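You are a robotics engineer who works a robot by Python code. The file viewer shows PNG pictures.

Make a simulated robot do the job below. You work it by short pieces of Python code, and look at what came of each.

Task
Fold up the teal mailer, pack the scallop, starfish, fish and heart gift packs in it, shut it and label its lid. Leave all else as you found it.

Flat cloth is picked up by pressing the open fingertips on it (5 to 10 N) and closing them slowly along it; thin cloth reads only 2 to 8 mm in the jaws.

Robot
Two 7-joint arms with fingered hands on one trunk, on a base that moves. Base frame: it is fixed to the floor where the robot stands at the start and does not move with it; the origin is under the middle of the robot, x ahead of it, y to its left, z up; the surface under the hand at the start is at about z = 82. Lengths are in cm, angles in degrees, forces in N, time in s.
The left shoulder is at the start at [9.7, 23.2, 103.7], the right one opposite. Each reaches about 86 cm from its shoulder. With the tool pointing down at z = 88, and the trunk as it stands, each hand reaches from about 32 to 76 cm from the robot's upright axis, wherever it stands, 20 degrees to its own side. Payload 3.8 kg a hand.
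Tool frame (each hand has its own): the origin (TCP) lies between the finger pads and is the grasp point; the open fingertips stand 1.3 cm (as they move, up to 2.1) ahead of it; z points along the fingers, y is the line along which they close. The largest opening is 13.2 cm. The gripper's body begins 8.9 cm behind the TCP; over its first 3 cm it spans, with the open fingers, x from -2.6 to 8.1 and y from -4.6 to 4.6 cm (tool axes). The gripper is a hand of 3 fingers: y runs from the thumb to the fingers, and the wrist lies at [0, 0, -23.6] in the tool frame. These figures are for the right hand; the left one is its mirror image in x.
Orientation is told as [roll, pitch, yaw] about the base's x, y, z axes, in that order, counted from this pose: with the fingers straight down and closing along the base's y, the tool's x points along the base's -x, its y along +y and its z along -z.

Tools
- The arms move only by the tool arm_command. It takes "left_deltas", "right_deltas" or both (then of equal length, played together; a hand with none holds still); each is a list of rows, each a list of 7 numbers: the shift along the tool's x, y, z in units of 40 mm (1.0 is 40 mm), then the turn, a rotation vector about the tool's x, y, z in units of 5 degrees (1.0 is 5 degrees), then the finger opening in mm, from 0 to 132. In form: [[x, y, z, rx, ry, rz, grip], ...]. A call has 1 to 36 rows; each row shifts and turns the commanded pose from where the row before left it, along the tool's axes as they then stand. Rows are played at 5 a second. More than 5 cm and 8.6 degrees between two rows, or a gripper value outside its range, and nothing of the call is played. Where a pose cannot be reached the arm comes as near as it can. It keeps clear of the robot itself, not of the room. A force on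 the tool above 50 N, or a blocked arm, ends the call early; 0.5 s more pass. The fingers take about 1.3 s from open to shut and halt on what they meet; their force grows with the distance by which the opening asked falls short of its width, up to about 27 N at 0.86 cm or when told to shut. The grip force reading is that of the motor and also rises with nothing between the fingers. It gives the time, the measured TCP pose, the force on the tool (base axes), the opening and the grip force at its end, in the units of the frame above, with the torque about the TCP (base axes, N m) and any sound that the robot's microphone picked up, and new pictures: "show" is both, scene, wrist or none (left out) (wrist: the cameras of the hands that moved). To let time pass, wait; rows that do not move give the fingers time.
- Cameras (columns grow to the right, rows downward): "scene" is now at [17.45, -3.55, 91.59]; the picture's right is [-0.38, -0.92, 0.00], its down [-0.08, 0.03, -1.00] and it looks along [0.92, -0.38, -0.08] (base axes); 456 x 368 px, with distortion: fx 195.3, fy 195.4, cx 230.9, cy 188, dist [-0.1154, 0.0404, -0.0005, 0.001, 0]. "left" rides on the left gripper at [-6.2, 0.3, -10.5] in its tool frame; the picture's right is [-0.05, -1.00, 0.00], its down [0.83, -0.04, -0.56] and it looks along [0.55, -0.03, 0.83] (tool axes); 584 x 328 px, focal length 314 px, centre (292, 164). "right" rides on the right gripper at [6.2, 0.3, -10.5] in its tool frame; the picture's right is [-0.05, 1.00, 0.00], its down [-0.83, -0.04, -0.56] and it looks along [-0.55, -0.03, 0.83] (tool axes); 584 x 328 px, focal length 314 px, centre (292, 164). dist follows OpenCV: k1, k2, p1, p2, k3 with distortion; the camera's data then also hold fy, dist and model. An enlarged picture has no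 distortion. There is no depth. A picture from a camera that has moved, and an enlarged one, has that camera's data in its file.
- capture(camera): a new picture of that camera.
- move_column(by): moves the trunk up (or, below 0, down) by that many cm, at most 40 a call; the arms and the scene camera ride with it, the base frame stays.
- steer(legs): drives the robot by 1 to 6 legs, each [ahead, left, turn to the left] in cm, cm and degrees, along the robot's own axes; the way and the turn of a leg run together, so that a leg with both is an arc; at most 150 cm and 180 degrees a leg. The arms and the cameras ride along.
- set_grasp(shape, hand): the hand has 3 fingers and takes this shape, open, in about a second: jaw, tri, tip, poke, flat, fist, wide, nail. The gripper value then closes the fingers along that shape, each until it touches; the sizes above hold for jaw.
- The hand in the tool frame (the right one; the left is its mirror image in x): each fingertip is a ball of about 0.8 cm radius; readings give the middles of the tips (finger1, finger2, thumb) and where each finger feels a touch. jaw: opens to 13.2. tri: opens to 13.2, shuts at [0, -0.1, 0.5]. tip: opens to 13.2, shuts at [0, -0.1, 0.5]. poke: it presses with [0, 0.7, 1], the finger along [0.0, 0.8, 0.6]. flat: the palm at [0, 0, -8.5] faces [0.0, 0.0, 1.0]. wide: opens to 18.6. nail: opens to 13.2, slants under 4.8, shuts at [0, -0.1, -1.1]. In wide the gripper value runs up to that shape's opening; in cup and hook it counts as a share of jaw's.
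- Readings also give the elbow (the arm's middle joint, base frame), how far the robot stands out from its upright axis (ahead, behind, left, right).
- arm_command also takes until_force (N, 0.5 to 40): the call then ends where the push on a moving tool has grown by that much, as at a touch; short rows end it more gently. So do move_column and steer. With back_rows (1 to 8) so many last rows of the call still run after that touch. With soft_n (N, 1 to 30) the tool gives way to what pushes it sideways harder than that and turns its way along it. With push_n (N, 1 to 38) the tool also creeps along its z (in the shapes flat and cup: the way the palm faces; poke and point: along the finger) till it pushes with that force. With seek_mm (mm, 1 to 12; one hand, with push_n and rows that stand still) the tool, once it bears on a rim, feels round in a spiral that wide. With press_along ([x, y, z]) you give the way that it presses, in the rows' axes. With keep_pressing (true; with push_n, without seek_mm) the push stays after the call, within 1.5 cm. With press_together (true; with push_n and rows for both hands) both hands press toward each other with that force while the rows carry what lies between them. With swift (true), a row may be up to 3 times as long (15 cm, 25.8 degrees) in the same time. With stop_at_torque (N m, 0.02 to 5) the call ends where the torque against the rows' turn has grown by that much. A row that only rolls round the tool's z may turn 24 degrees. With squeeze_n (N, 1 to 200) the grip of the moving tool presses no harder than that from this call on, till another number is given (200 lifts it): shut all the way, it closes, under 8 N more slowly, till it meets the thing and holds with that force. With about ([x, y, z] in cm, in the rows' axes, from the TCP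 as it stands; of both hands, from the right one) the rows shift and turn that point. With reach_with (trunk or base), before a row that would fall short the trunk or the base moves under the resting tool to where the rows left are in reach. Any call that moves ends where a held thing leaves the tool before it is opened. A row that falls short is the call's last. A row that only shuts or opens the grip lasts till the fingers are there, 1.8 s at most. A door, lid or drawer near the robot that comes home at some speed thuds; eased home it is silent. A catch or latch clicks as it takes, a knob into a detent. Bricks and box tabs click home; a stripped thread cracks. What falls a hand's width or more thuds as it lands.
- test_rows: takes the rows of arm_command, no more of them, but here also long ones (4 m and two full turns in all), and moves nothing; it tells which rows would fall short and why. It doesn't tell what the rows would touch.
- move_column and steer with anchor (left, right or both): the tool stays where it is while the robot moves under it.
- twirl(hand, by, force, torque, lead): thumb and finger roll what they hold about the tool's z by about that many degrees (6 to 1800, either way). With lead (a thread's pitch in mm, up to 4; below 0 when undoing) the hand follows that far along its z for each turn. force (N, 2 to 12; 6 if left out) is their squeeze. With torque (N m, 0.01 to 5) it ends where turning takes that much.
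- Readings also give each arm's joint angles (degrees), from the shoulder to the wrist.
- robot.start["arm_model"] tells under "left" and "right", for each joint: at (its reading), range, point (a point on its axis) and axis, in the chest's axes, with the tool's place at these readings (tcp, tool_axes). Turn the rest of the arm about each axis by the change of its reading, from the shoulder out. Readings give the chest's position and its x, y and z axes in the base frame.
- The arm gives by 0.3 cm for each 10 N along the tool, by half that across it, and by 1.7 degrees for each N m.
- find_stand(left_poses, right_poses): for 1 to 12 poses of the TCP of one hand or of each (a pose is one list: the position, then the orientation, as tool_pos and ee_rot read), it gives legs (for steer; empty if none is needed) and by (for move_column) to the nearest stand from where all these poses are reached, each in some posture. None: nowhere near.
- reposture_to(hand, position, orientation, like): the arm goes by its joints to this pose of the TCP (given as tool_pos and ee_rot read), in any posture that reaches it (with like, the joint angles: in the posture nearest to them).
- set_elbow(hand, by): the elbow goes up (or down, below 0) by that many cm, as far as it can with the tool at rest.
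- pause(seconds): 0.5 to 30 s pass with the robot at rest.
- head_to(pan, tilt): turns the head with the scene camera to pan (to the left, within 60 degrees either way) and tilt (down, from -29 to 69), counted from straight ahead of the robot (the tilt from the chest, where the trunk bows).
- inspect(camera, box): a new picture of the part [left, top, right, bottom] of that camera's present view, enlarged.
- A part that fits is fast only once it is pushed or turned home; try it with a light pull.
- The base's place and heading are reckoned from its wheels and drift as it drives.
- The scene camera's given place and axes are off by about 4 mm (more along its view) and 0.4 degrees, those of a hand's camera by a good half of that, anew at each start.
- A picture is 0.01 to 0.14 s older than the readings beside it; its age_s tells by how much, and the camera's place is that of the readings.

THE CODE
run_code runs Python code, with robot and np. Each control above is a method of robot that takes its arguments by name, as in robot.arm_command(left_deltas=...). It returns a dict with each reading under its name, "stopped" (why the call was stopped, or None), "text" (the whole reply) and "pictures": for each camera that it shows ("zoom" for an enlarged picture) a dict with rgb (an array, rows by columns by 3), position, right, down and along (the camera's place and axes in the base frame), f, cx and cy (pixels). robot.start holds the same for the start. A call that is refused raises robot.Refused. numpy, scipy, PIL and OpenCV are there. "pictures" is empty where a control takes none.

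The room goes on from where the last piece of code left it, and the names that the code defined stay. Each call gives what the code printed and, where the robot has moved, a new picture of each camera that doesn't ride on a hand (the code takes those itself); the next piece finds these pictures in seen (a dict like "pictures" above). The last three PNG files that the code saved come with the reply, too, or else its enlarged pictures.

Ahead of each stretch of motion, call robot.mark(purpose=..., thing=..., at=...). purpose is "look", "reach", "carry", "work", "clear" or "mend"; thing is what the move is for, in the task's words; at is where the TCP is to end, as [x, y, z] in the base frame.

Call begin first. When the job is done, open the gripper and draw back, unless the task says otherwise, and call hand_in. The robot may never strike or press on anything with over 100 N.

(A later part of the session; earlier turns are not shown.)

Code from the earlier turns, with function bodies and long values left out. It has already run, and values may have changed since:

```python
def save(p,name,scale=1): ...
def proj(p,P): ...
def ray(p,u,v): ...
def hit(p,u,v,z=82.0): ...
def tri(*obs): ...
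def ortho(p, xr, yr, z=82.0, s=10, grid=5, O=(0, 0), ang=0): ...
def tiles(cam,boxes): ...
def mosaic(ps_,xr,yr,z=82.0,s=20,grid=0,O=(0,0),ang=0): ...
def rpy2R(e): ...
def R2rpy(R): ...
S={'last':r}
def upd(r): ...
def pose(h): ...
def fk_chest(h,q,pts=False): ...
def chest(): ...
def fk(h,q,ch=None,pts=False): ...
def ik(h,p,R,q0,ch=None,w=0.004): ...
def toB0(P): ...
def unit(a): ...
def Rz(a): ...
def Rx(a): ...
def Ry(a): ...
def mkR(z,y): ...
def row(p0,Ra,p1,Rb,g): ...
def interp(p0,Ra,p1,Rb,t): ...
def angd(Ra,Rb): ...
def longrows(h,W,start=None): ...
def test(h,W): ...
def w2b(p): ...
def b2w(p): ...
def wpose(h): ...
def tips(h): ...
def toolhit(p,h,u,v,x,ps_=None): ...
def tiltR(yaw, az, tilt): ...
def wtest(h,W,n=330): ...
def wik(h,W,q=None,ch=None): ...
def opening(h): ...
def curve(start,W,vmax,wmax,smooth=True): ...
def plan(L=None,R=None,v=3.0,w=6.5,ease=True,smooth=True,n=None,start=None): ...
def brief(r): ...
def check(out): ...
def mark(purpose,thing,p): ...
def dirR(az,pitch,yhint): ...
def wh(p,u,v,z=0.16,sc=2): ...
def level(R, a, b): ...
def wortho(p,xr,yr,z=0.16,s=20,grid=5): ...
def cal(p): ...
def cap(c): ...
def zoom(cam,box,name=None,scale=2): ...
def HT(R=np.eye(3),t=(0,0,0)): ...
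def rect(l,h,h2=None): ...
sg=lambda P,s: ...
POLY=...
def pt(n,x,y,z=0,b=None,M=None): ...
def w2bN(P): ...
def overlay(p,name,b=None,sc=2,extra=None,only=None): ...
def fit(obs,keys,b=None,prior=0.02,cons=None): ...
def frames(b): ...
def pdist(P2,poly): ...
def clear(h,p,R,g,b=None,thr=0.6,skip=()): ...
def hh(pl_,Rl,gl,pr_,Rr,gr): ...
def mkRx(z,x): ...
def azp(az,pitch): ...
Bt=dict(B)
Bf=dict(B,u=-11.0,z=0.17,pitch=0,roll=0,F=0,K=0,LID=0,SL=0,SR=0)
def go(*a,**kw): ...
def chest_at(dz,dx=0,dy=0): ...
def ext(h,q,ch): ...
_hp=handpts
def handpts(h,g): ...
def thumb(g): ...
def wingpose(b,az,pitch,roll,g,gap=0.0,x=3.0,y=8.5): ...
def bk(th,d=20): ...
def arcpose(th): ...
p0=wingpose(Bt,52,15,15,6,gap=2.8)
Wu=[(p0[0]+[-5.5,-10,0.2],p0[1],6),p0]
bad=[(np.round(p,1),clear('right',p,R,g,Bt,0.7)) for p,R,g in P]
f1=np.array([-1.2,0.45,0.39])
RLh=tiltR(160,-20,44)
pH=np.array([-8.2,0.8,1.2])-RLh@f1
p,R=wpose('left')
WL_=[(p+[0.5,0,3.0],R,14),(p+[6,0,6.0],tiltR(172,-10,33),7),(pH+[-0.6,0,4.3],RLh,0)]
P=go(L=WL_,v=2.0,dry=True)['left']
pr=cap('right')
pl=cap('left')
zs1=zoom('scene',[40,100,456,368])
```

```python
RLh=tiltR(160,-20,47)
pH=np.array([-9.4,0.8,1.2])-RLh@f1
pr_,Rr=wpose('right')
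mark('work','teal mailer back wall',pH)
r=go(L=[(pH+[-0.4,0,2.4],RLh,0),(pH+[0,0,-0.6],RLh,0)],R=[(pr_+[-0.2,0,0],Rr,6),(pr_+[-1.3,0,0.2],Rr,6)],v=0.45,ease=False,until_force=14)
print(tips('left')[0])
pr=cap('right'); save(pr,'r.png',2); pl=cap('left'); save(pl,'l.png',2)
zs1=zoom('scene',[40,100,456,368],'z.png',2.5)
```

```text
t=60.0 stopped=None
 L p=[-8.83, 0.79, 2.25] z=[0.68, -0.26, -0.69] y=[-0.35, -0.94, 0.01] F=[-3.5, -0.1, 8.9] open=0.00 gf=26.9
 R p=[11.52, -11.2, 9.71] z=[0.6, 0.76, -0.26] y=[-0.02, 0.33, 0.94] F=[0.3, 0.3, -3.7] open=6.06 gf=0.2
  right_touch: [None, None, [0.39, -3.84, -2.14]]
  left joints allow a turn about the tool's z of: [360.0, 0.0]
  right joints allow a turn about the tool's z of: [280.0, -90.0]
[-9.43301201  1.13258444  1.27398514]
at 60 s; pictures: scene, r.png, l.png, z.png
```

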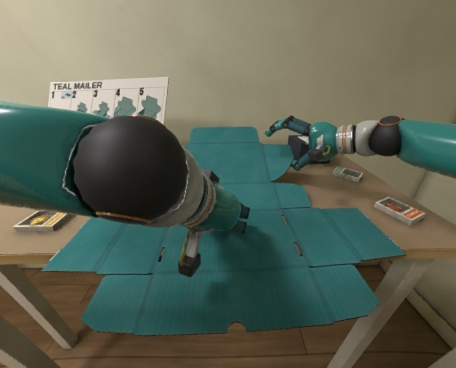

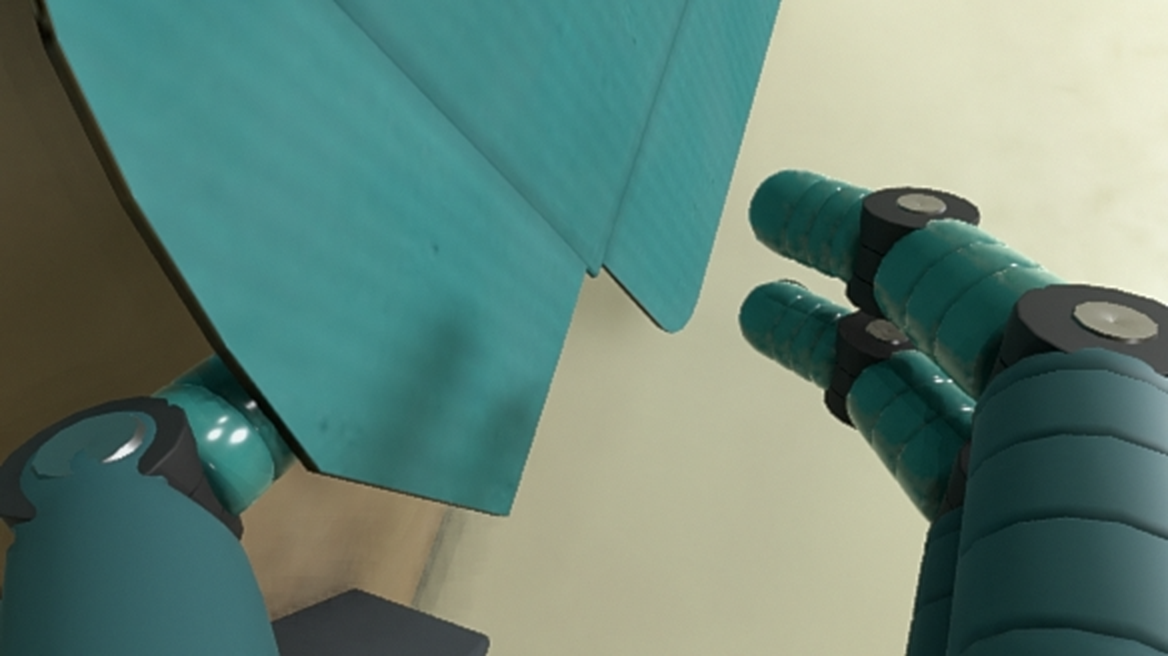

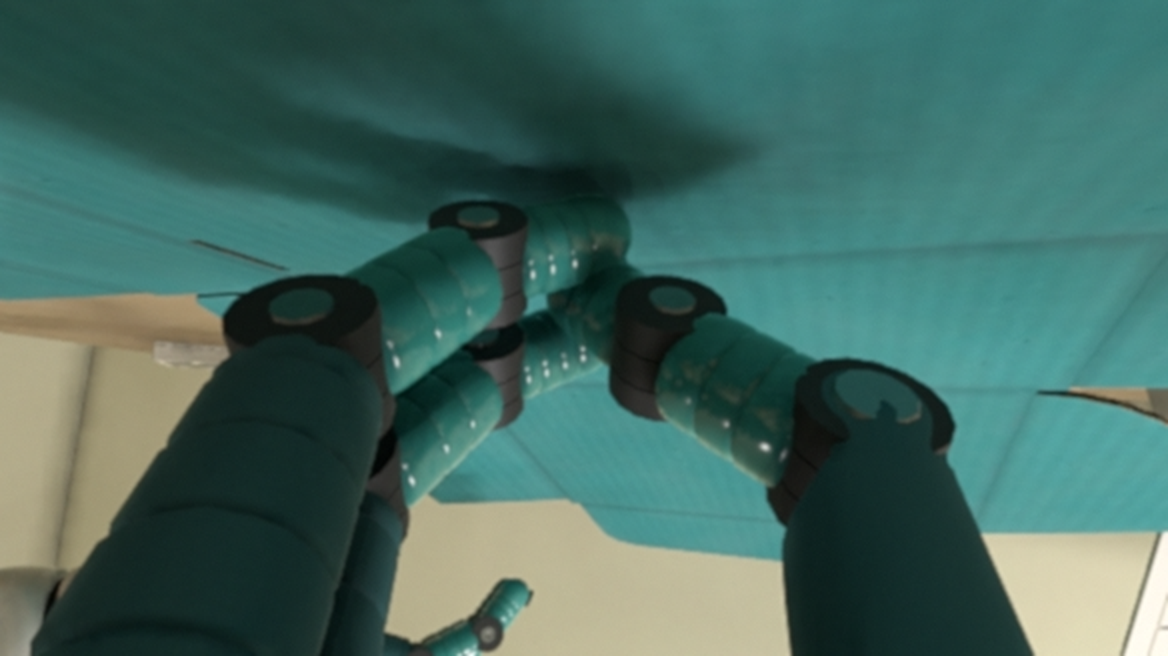

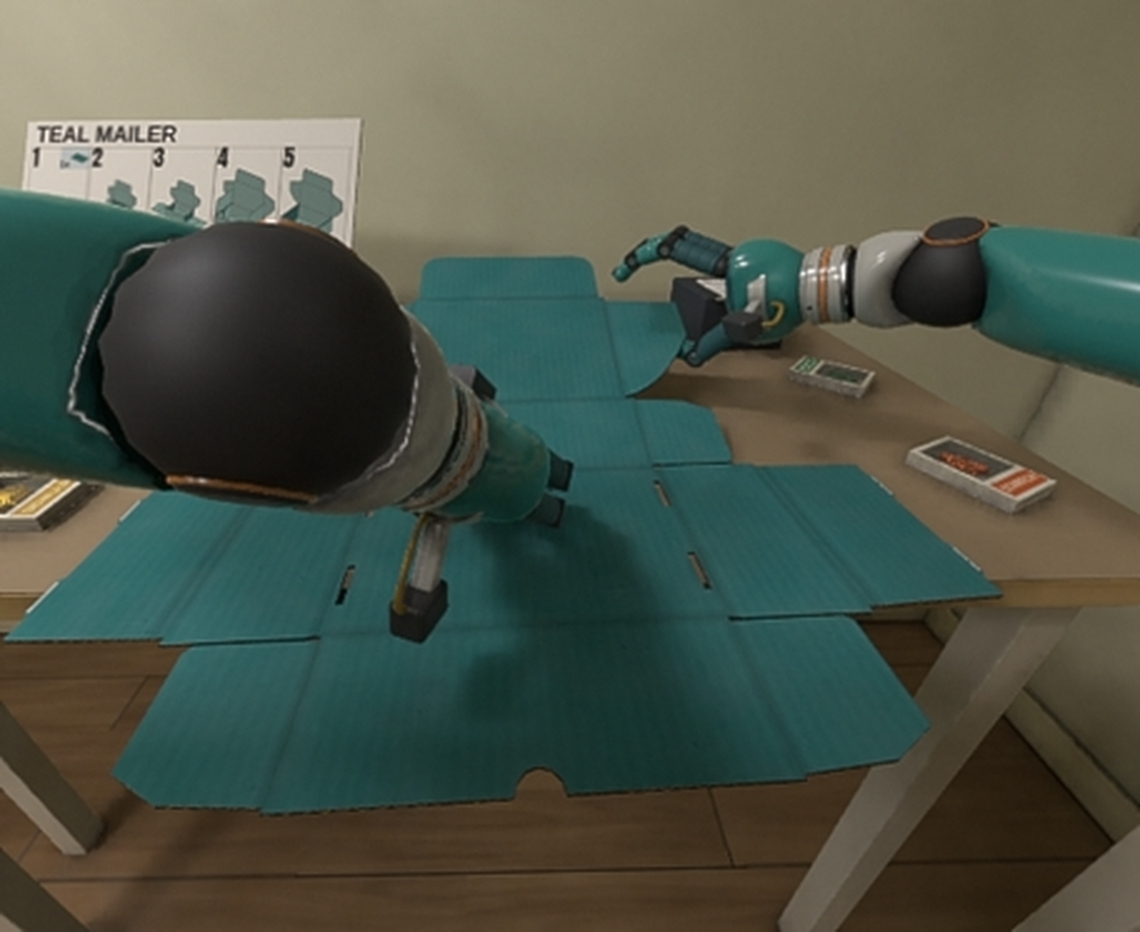

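```python
B=dict(Bf,K=15,LID=6,WR=8)
B=fit([(zs1,2.5,[('IL',8,7,5,640),('IR',8,-7,1001,596),('IR',8,7,858,466),('FL',7,6.4,113,774),('FR',7,-6.4,931,724),('F',8.1,-11.37,261,812),('F',8.1,11.37,805,777),('KR',7,6.4,712,410),('LID',14.65,-10.55,603,297),('K',8.2,-11.37,633,398),('WR',7.25,11.4,674,304),('SR',8.3,-7.65,871,611),('SL',8.3,7.65,162,643),('base',5.4,-11,656,481),('base',2.4,-11,666,505),('base',-2.4,-11,690,552),('base',-5.4,-11,708,588),('base',-2.4,11,352,565),('base',-5.4,11,339,604)]),
 (pr,2,[('WR',7.25,6.5,313,471),('WR',7.25,11.4,511,516),('LID',14.65,-10.55,598,272)]),(pl,2,[('LID',0,10.55,1040,392),('base',5.4,-11,286,268),('base',2.4,-11,194,241)])],
 ['u','v','z','yaw','pitch','roll','F','K','LID','WR'])
overlay(zs1,'z.png',sc=2.5); overlay(pr,'r.png')
```

```text
{'u': -11.46, 'v': 0.46, 'z': 0.34, 'yaw': 3.21, 'pitch': -0.4, 'roll': -0.04, 'F': -1.58, 'K': 19.32, 'LID': 6.47, 'WR': 13.9} res [0.14 0.14 0.33 0.07 0.09 0.04 0.07 0.12 0.05 0.05 0.1  0.08 0.14 0.15
 0.11 0.06 0.11 0.08 0.03 0.15 0.19 0.28 0.04 0.12 0.09]
at 60 s; pictures: z.png, r.png
```

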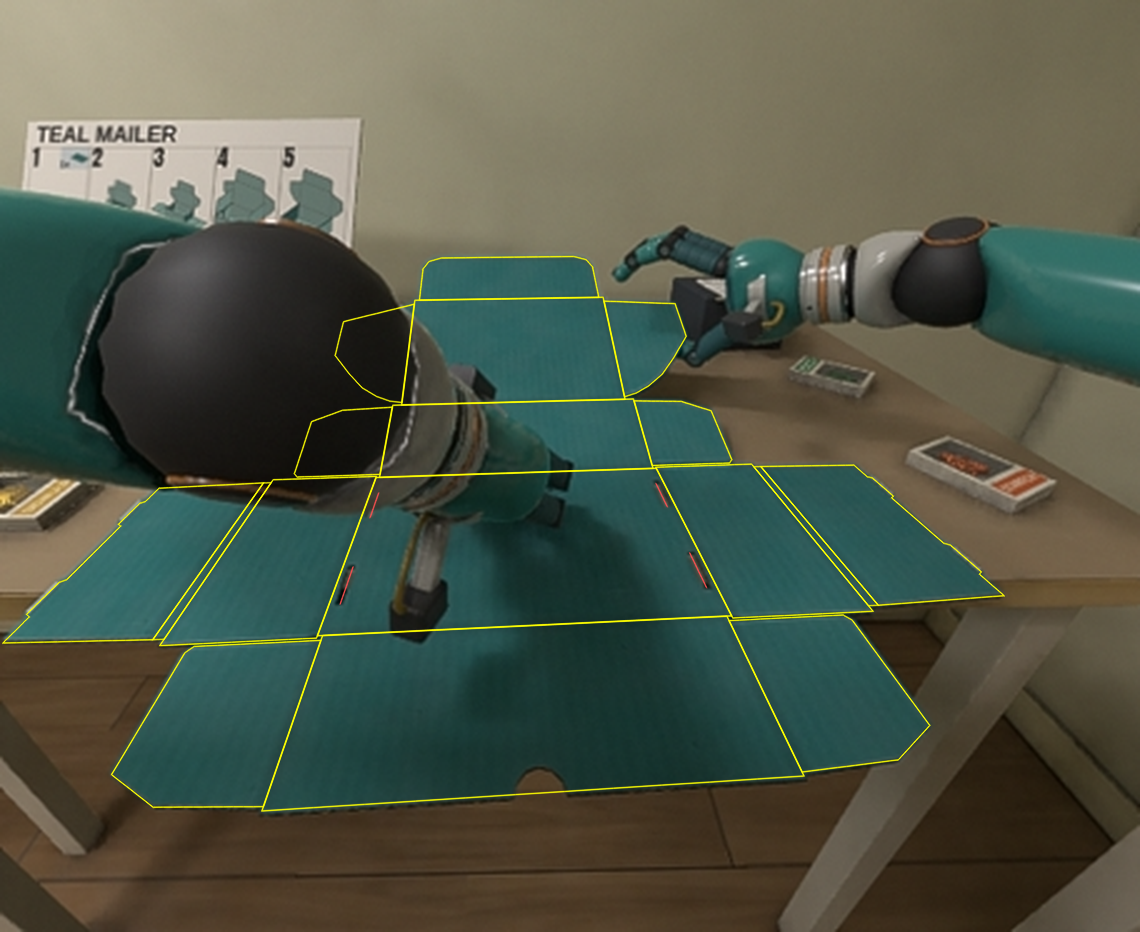

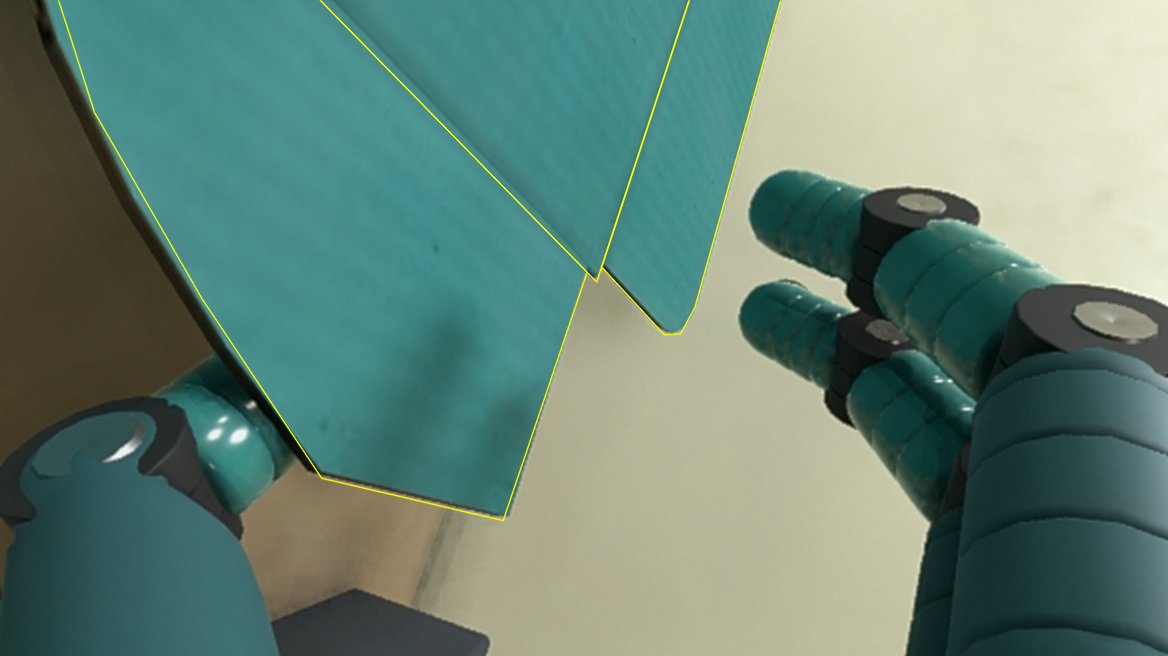

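```python
def down(h): return [float(x) for x in wpose(h)[1].T@np.array([0,0,-1.])]
def press(h,n,rows=3):
    r=upd(robot.arm_command(**{h+'_deltas':[[0,0,0,0,0,0,S['g'][h]*10]]*rows},push_n=n,press_along=down(h),keep_pressing=True)); brief(r); return r
Bf=dict(B,z=0.2,pitch=0,roll=0,F=0)
def bk(th,l=9,w=14): return dict(Bf,K=th,LID=l,WR=w)
def pclear(h,p,R,g,b,n):
    nm,P,rd=handpts(h,g); P=np.asarray(p)+P@R.T; Q=(np.linalg.inv(frames(b)[n])@np.c_[P,np.ones(len(P))].T).T
    k=np.array([x.startswith('th') for x in nm]); d=pdist(Q[:,:2],POLY[n]); m=k&(d<rd)
    return (-Q[m,2]-np.sqrt(rd[m]**2-d[m]**2)-0.08).min()
def arcpose(th):
    b=bk(th); az=np.interp(th,[20,60,90,125],[52,70,84,90]); a=(az,np.interp(th,[20,90,125],[15,13,20]),np.interp(th,[20,90,125],[18,65,75]),6)
    x=np.interp(th,[20,50],[2.6,1.5])
    p,R,g=wingpose(b,*a,gap=2,x=x,y=8.3); c=pclear('right',p,R,g,b,'WR'); return wingpose(b,*a,gap=2-c,x=x,y=8.3)
for th in (20,35,50,65,80,95,110,120):
    p,R,g=arcpose(th); print(th,np.round(p,1),clear('right',p,R,g,bk(th),1.5),'| L',clear('left',*wpose('left'),0,bk(th),1.5,skip=('base','table')))
print(wtest('right',[arcpose(t) for t in (35,50,65,80,95,110,120)]))
mark('work','teal mailer back wall',arcpose(75)[0])
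press('left',18)
r=go(R=[arcpose(t) for t in (30,40,50,62,75)],v=1.3,hold=3)
pr=cap('right'); overlay(pr,'r.png',bk(75)); 
zs1=zoom('scene',[0,0,456,368]); overlay(zs1,'z.png',bk(75),sc=2.5)
```

```text
20 [ 11.4 -11.1   9.6] WR:thm- 0.0 | L 
35 [  9.1 -10.6  12.8] WR:thm- -0.0 | L 
50 [  5.4 -10.2  15.8] WR:thm- -0.0 | L 
65 [  0.5 -10.5  17.9] LID:thT- 1.1 WR:thm- -0.0 | L 
80 [ -4.6 -11.1  18.6] LID:thT- 0.8 WR:thT- -0.0 | L 
95 [ -9.1 -11.7  18.1] LID:thT- 0.8 WR:thT- 0.0 | L 
110 [-13.3 -12.1  16.8] LID:thT- 0.8 WR:thT- 0.0 | L 
120 [-15.9 -12.4  15.3] LID:thT- 0.8 WR:thT- -0.0 | L K:f2T+ 1.3 LID:body+ -0.3 TUCK:wrist+ 0.7
every row is in reach right fingertips at the last pose, as now bent (base frame): [[21.6, -20.2, 97.2], [22.4, -19.6, 99.4], [28.9, -22.9, 96.4]]
t=60.4 stopped=None
 L p=[-8.78, 0.78, 2.23] z=[0.68, -0.26, -0.69] y=[-0.35, -0.94, 0.01] F=[-3.9, -1.0, 11.2] open=0.00 gf=26.3
 R p=[11.51, -11.21, 9.73] z=[0.6, 0.76, -0.26] y=[-0.02, 0.33, 0.94] F=[1.3, -0.1, -1.6] open=6.03 gf=0.0
  left_still pressing with: 18
  left hand out of reach, approached as far as the arm can: row 1 (row 1: joint 5, 7 at its end (1 is at the shoulder); short by 0.0 cm and 0.0 degrees)
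  right_touch: [None, None, [0.22, -3.78, -2.3]]
  left joints allow a turn about the tool's z of: [360.0, 0.0]
t=64.3 stopped=None
 L p=[-8.85, 0.84, 2.17] z=[0.68, -0.26, -0.68] y=[-0.35, -0.94, 0.0] F=[-1.1, 0.4, 9.4] open=0.00 gf=27.0
 R p=[-2.95, -10.91, 18.79] z=[0.22, 0.95, -0.24] y=[-0.79, 0.31, 0.53] F=[1.2, -0.5, -0.2] open=5.97 gf=0.0
  left_mean force: [-1.67, 0.52, 9.88]
  left_still pressing with: 18
  right_mean force: [1.11, -1.01, -0.01]
  right_touch: [None, None, [0.37, -3.22, 0.31]]
  right joints allow a turn about the tool's z of: [320.0, -50.0]
at 64 s; pictures: scene, r.png, z.png
```

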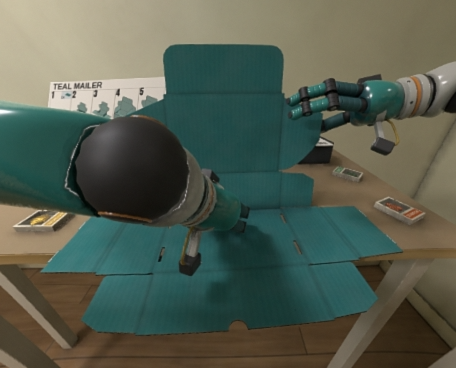

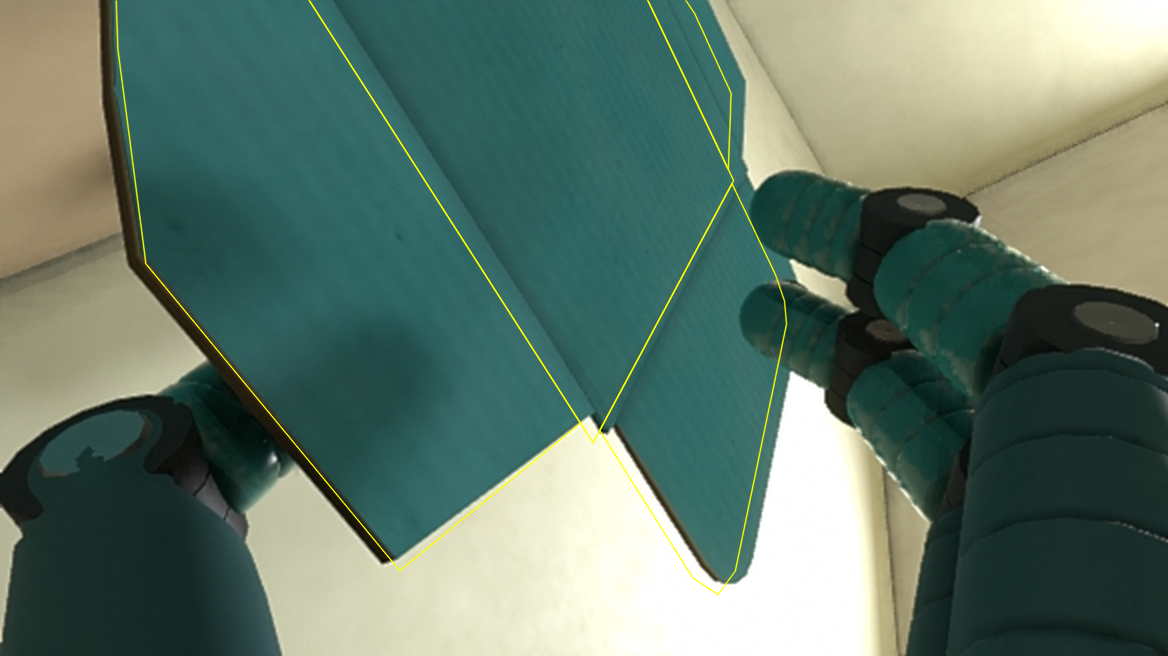

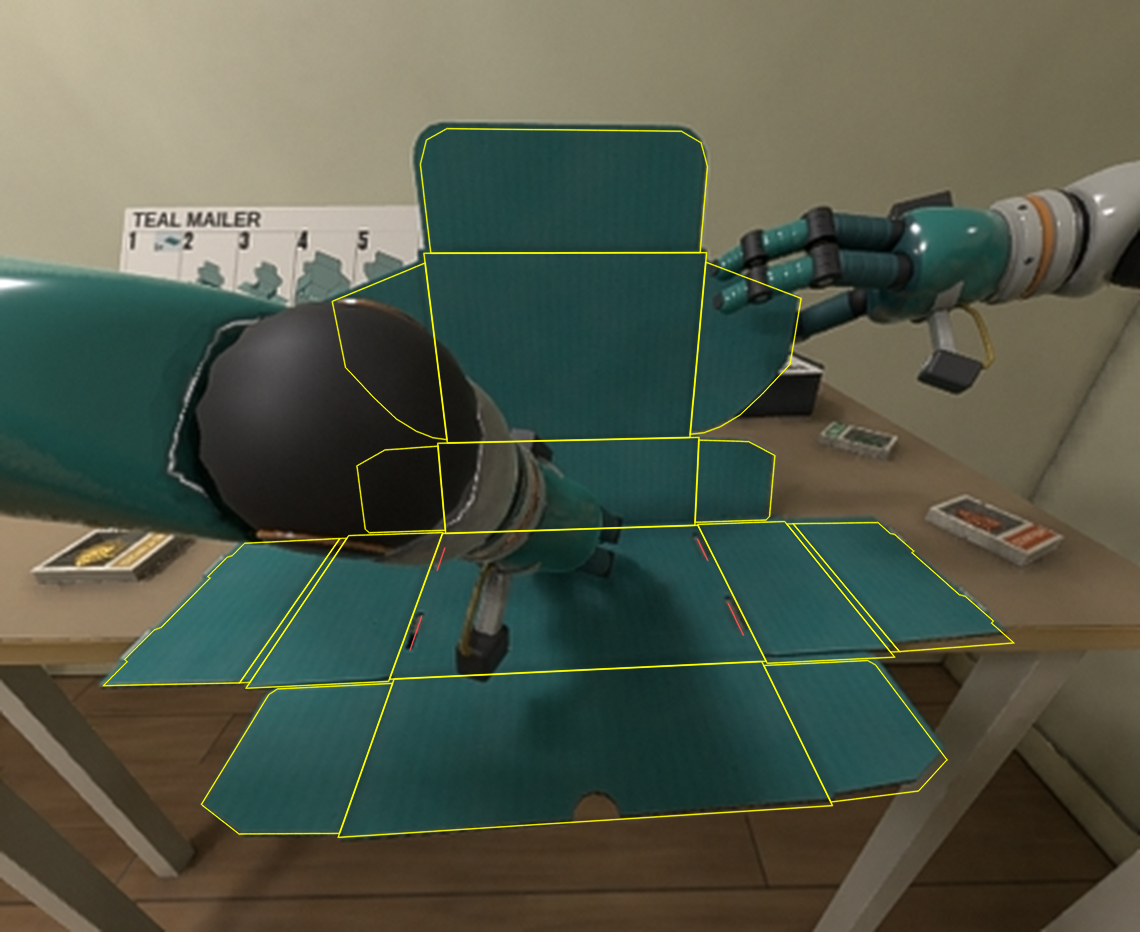

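```python
mark('work','teal mailer back wall',arcpose(110)[0])
r=go(R=[arcpose(t) for t in (88,100,110)],v=1.3,hold=2)
zs1=zoom('scene',[0,0,456,368]); overlay(zs1,'z0.png',bk(112,7,10),sc=2.5)
r=go(R=[arcpose(t) for t in (95,78)],v=1.5,hold=1)
pr=cap('right'); overlay(pr,'r.png',bk(90,0,0)); 
zs1=zoom('scene',[0,0,456,368]); overlay(zs1,'z.png',bk(90,0,0),sc=2.5)
```

```text
t=66.8 stopped=None
 L p=[-8.85, 0.84, 2.18] z=[0.68, -0.26, -0.68] y=[-0.35, -0.94, 0.0] F=[-1.9, 0.1, 9.8] open=0.00 gf=26.8
 R p=[-13.33, -11.98, 16.62] z=[0.05, 0.96, -0.29] y=[-0.95, 0.14, 0.29] F=[1.2, -0.2, -0.8] open=5.93 gf=0.1
  left_mean force: [-1.51, -0.1, 9.24]
  left_still pressing with: 18
  right_mean force: [1.01, -0.48, 0.39]
  right_touch: [None, None, [0.68, -3.38, 0.54]]
  right joints allow a turn about the tool's z of: [340.0, -40.0]
t=68.8 stopped=None
 L p=[-8.85, 0.84, 2.18] z=[0.68, -0.26, -0.68] y=[-0.35, -0.94, 0.0] F=[-1.7, 0.5, 9.8] open=0.00 gf=27.2
 R p=[-3.89, -10.86, 18.36] z=[0.19, 0.95, -0.24] y=[-0.81, 0.29, 0.51] F=[0.2, 0.4, -0.4] open=5.97 gf=0.1
  left_still pressing with: 18
  right_touch: [None, None, [0.44, -3.22, 0.24]]
  right joints allow a turn about the tool's z of: [320.0, -50.0]
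at 69 s; pictures: scene, z0.png, r.png, z.png
```

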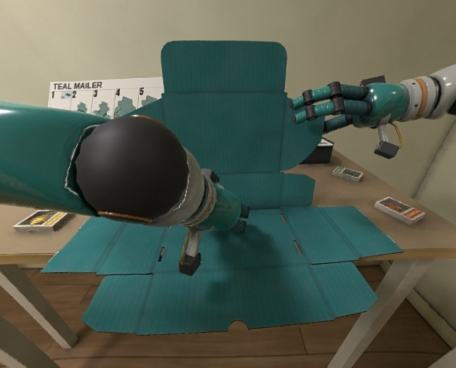

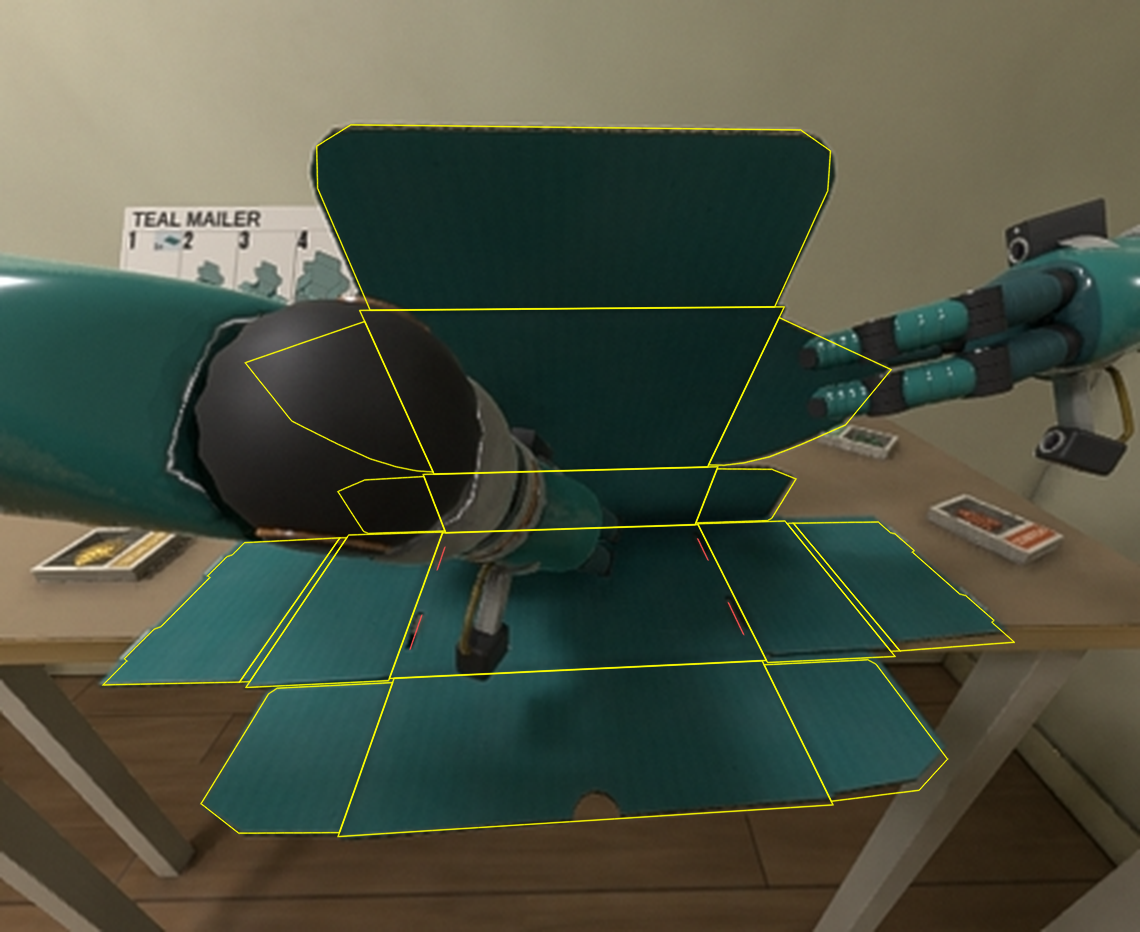

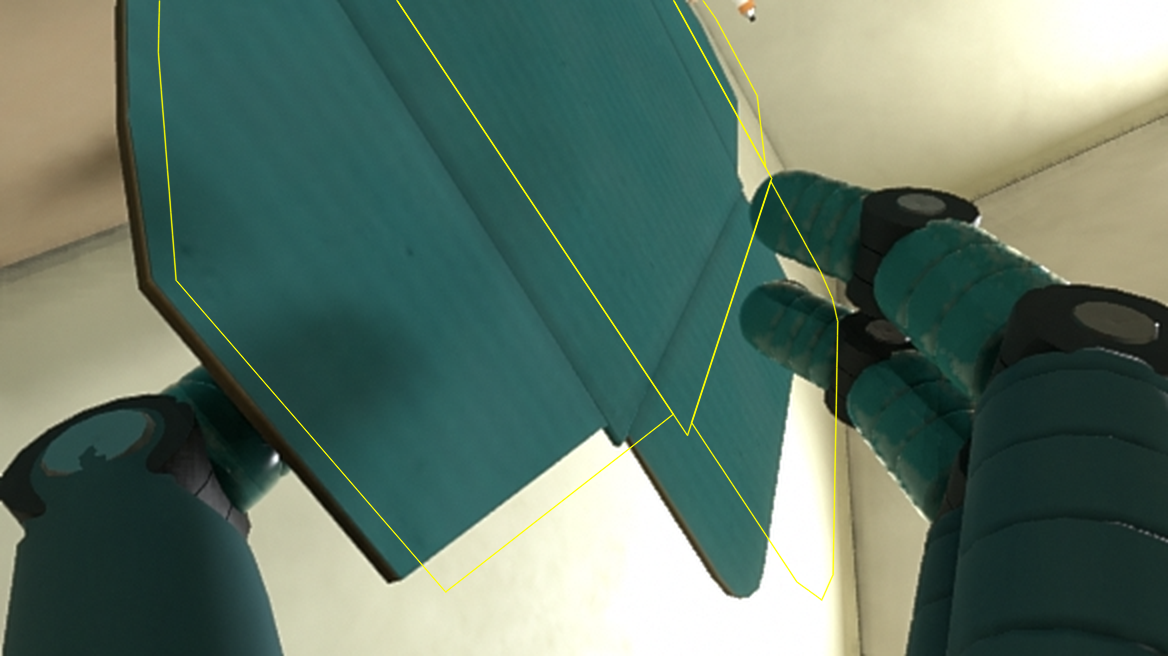

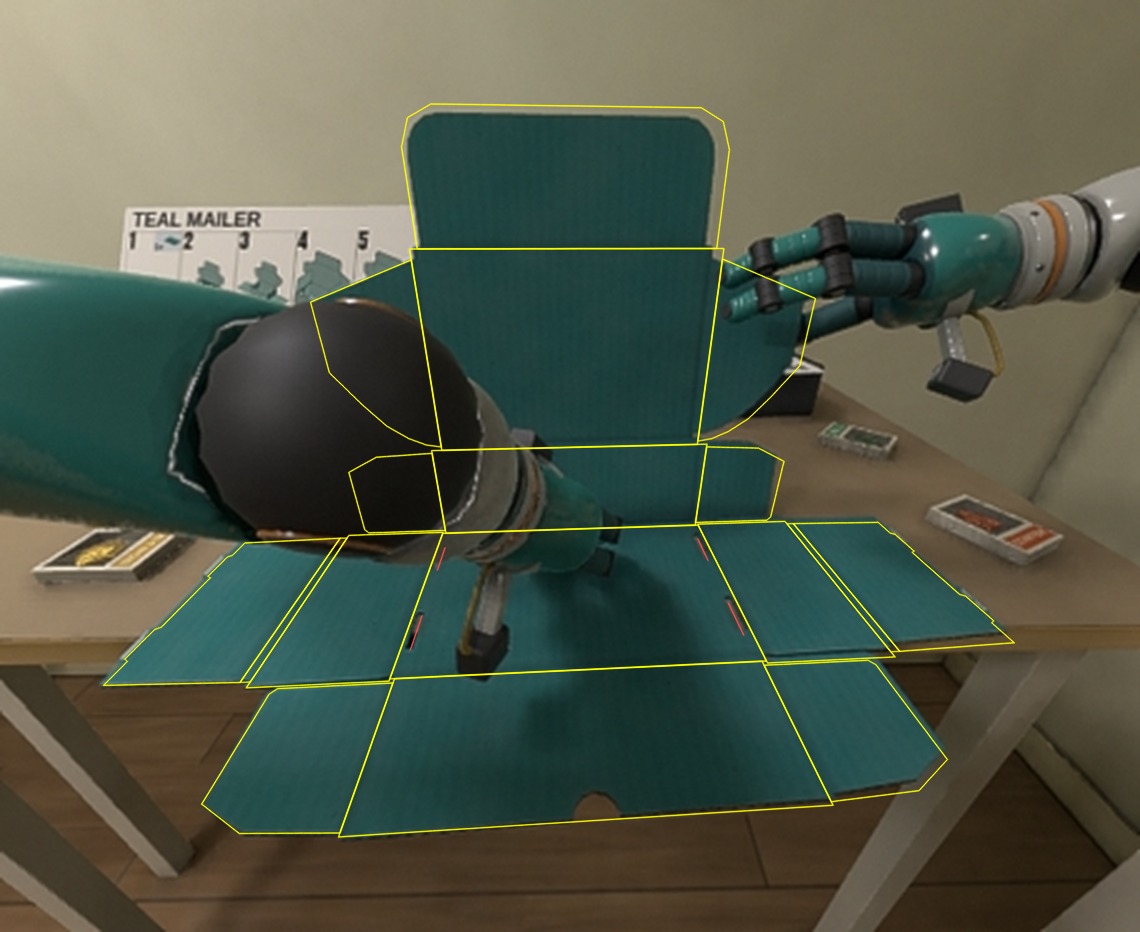

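```python
B=dict(Bf,K=83,LID=3,WR=5)
B=fit([(zs1,2.5,[('IR',8,-7,1009,636),('IR',8,7,879,518),('IL',8,7,105,684),('F',8.1,-11.37,339,834),('F',8.1,11.37,829,801),('KR',7,6.4,779,457),('K',8.2,-11.37,697,437),('SR',8.3,-7.65,892,652),('SL',8.3,7.65,247,685),('base',5.4,-11,696,535),('base',-2.4,-11,727,596),('base',-5.4,-11,742,630),('base',-5.4,11,410,647),('LID',14.65,10.55,413,247),('LID',14.65,-10.55,711,246)]),
 (pr,2,[('WR',7.25,6.5,146,286),('WR',7.25,11.4,396,579),('LID',14.65,-10.55,620,443),('LID',14.65,10.55,739,182)])],
 ['u','v','z','yaw','K','LID','WR'])
overlay(zs1,'z.png',sc=2.5); overlay(pr,'r.png')
print(S['last']['left_joint angles'])
```

```text
{'u': -11.24, 'v': 0.51, 'z': 0.21, 'yaw': 3.53, 'K': 80.32, 'LID': 9.18, 'WR': 7.05} res [0.11 0.4  0.05 0.07 0.14 0.37 0.21 0.05 0.04 0.14 0.27 0.1  0.04 0.17
 0.27 0.13 0.15 0.18 0.48]
[68.6, 39.2, -80.1, 114.3, -164.0, 69.8, 172.1]
at 69 s; pictures: z.png, r.png
```

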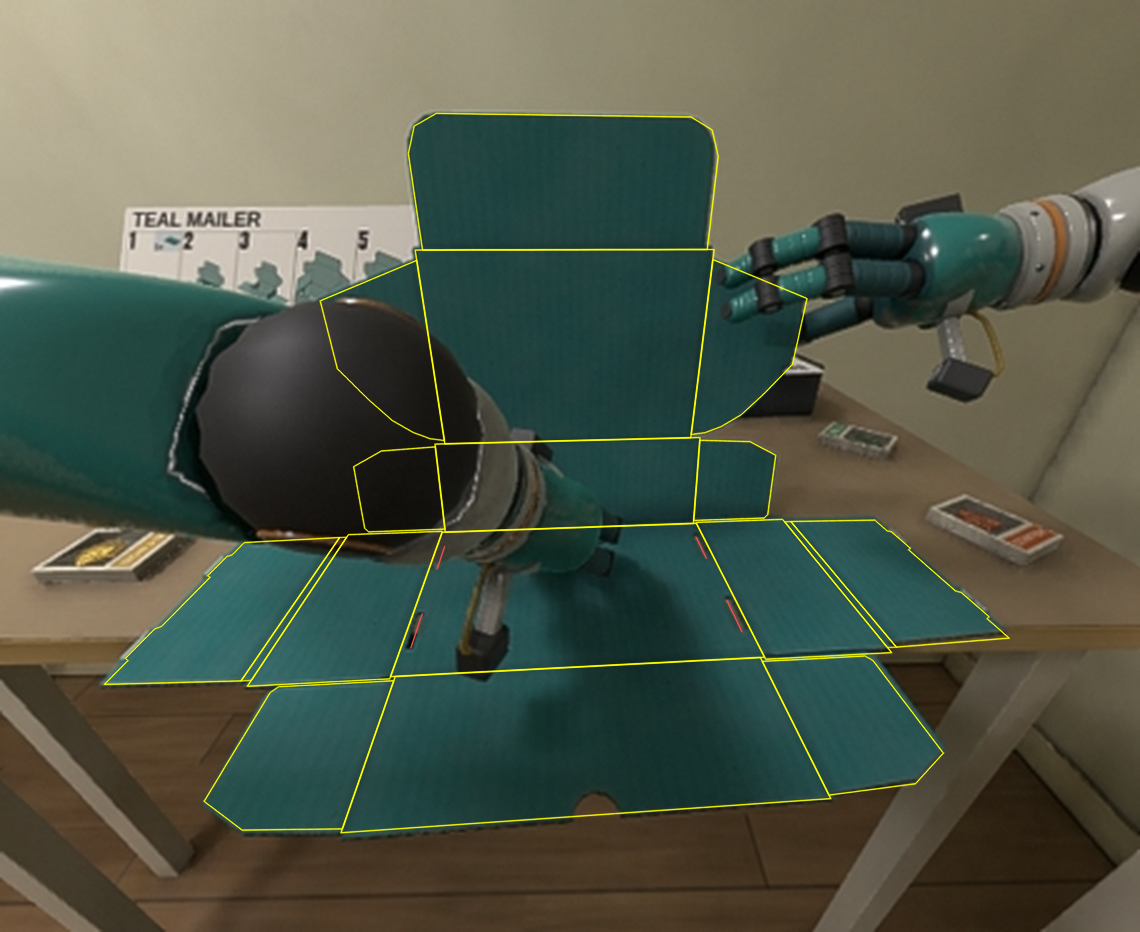

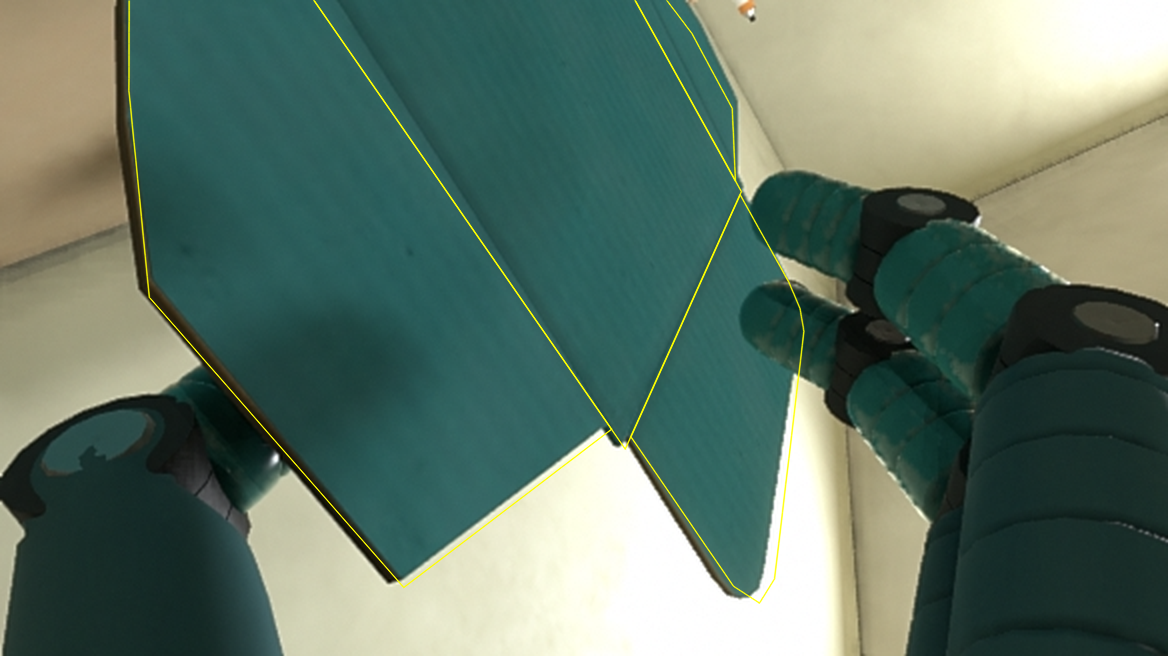

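```python
Bf=dict(B,z=0.2,pitch=0,roll=0,F=0)
mark('look','teal mailer back wall',arcpose(65)[0])
r=go(R=[arcpose(65)],v=1.3,hold=2)
pr=cap('right'); overlay(pr,'r.png',bk(75,6,5)); 
zs1=zoom('scene',[100,20,380,250]); overlay(zs1,'z.png',bk(75,6,5),sc=2.5)
```

```text
t=70.7 stopped=None
 L p=[-8.85, 0.84, 2.18] z=[0.68, -0.26, -0.68] y=[-0.35, -0.94, 0.0] F=[-1.1, -0.1, 9.8] open=0.00 gf=26.8
 R p=[0.67, -10.51, 18.04] z=[0.29, 0.93, -0.23] y=[-0.69, 0.37, 0.62] F=[0.1, -0.5, -0.2] open=5.92 gf=0.1
  left_mean force: [-1.5, 0.09, 9.81]
  left_still pressing with: 18
  right_mean force: [0.47, 0.46, -0.31]
  right_touch: [None, None, [0.38, -3.65, -1.85]]
  right joints allow a turn about the tool's z of: [310.0, -60.0]
at 71 s; pictures: scene, r.png, z.png
```

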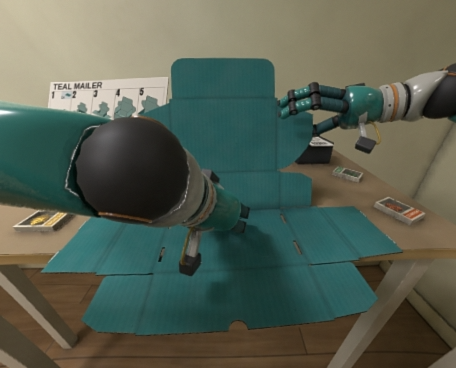

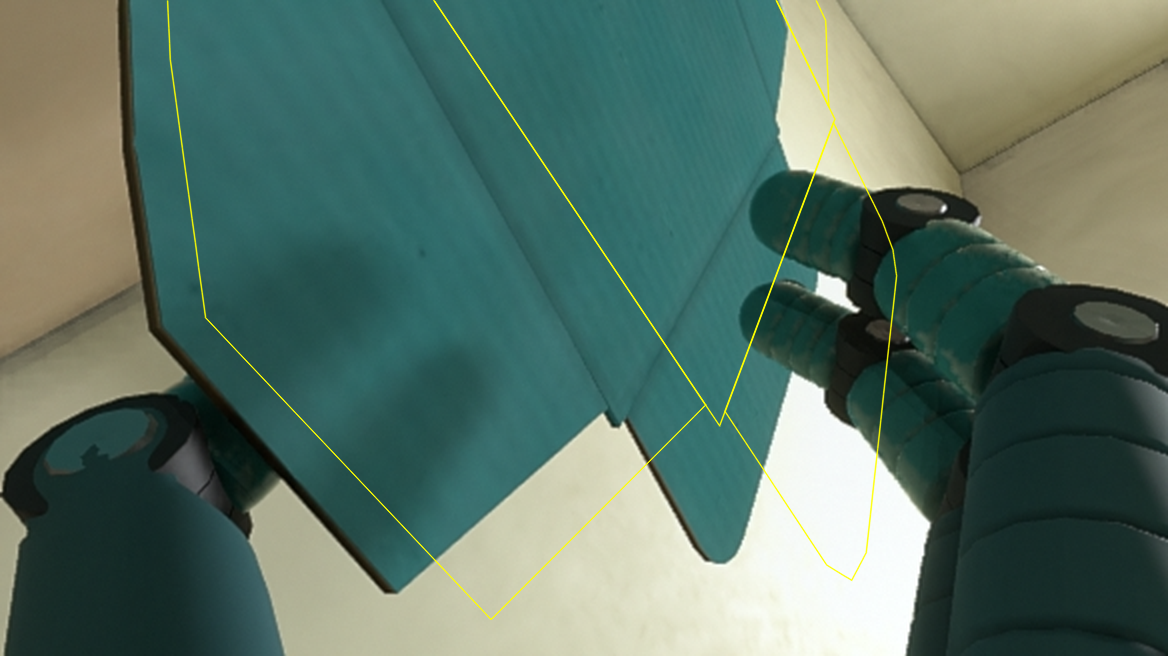

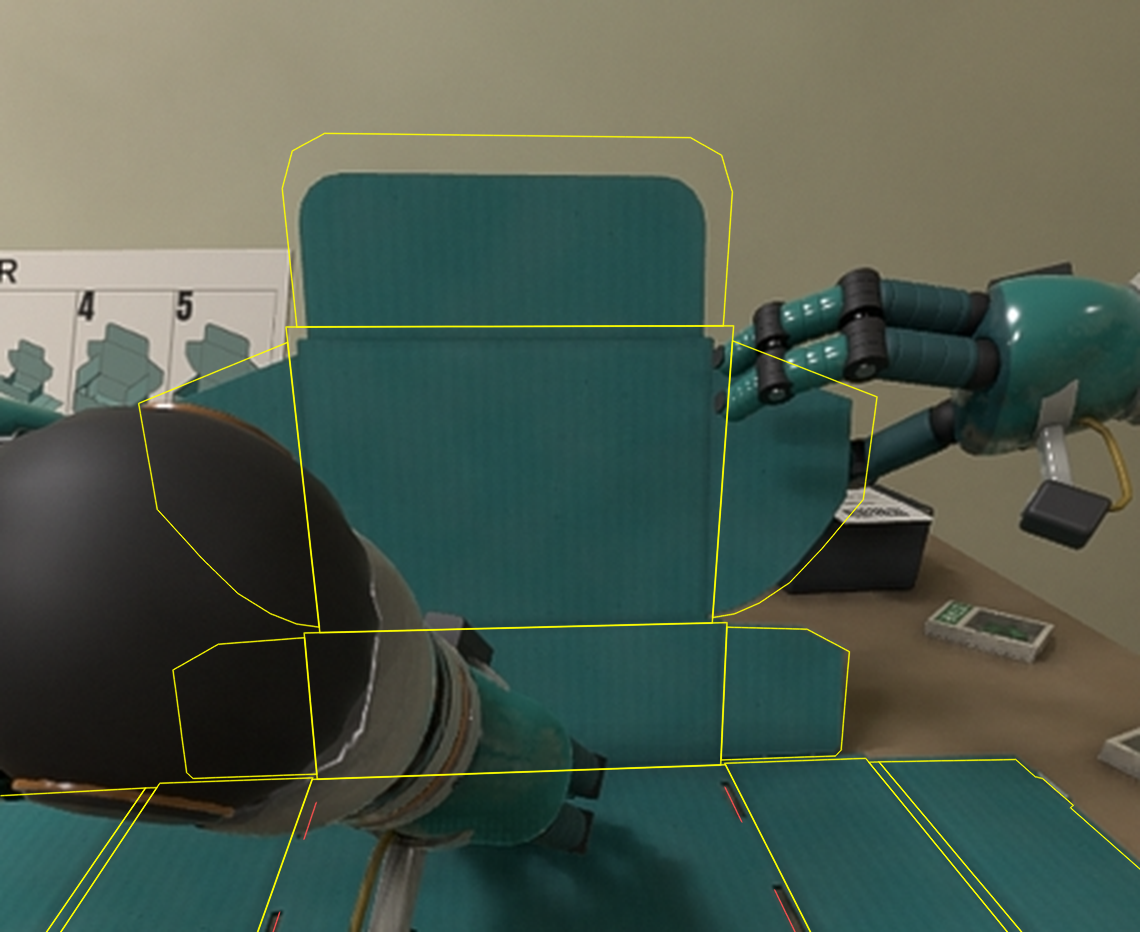

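```python
B=dict(Bf,K=73,LID=0,WR=2)
B=fit([(zs1,2.5,[('KR',7,6.4,847,650),('K',8.2,-11.37,725,621),('K',0,-11.37,722,763),('LID',14.65,10.55,297,339),('LID',14.65,-10.55,712,337),('WR',7.25,11.4,851,399),('WR',7.25,6.5,846,494),('TUCK',7.55,0,503,175)]),
 (pr,2,[('WR',7.25,6.5,156,326),('WR',7.25,11.4,394,591),('LID',14.65,-10.55,616,425),('LID',14.65,10.55,779,137)])],
 ['K','LID','WR','TUCK'])
overlay(zs1,'z.png',sc=2.5); overlay(pr,'r.png')
```

```text
{'K': 72.49, 'LID': -1.04, 'WR': 4.34, 'TUCK': -0.3} res [0.03 0.03 0.13 0.18 0.19 0.17 0.23 0.22 0.29 0.28 0.33 0.21]
at 71 s; pictures: z.png, r.png
```

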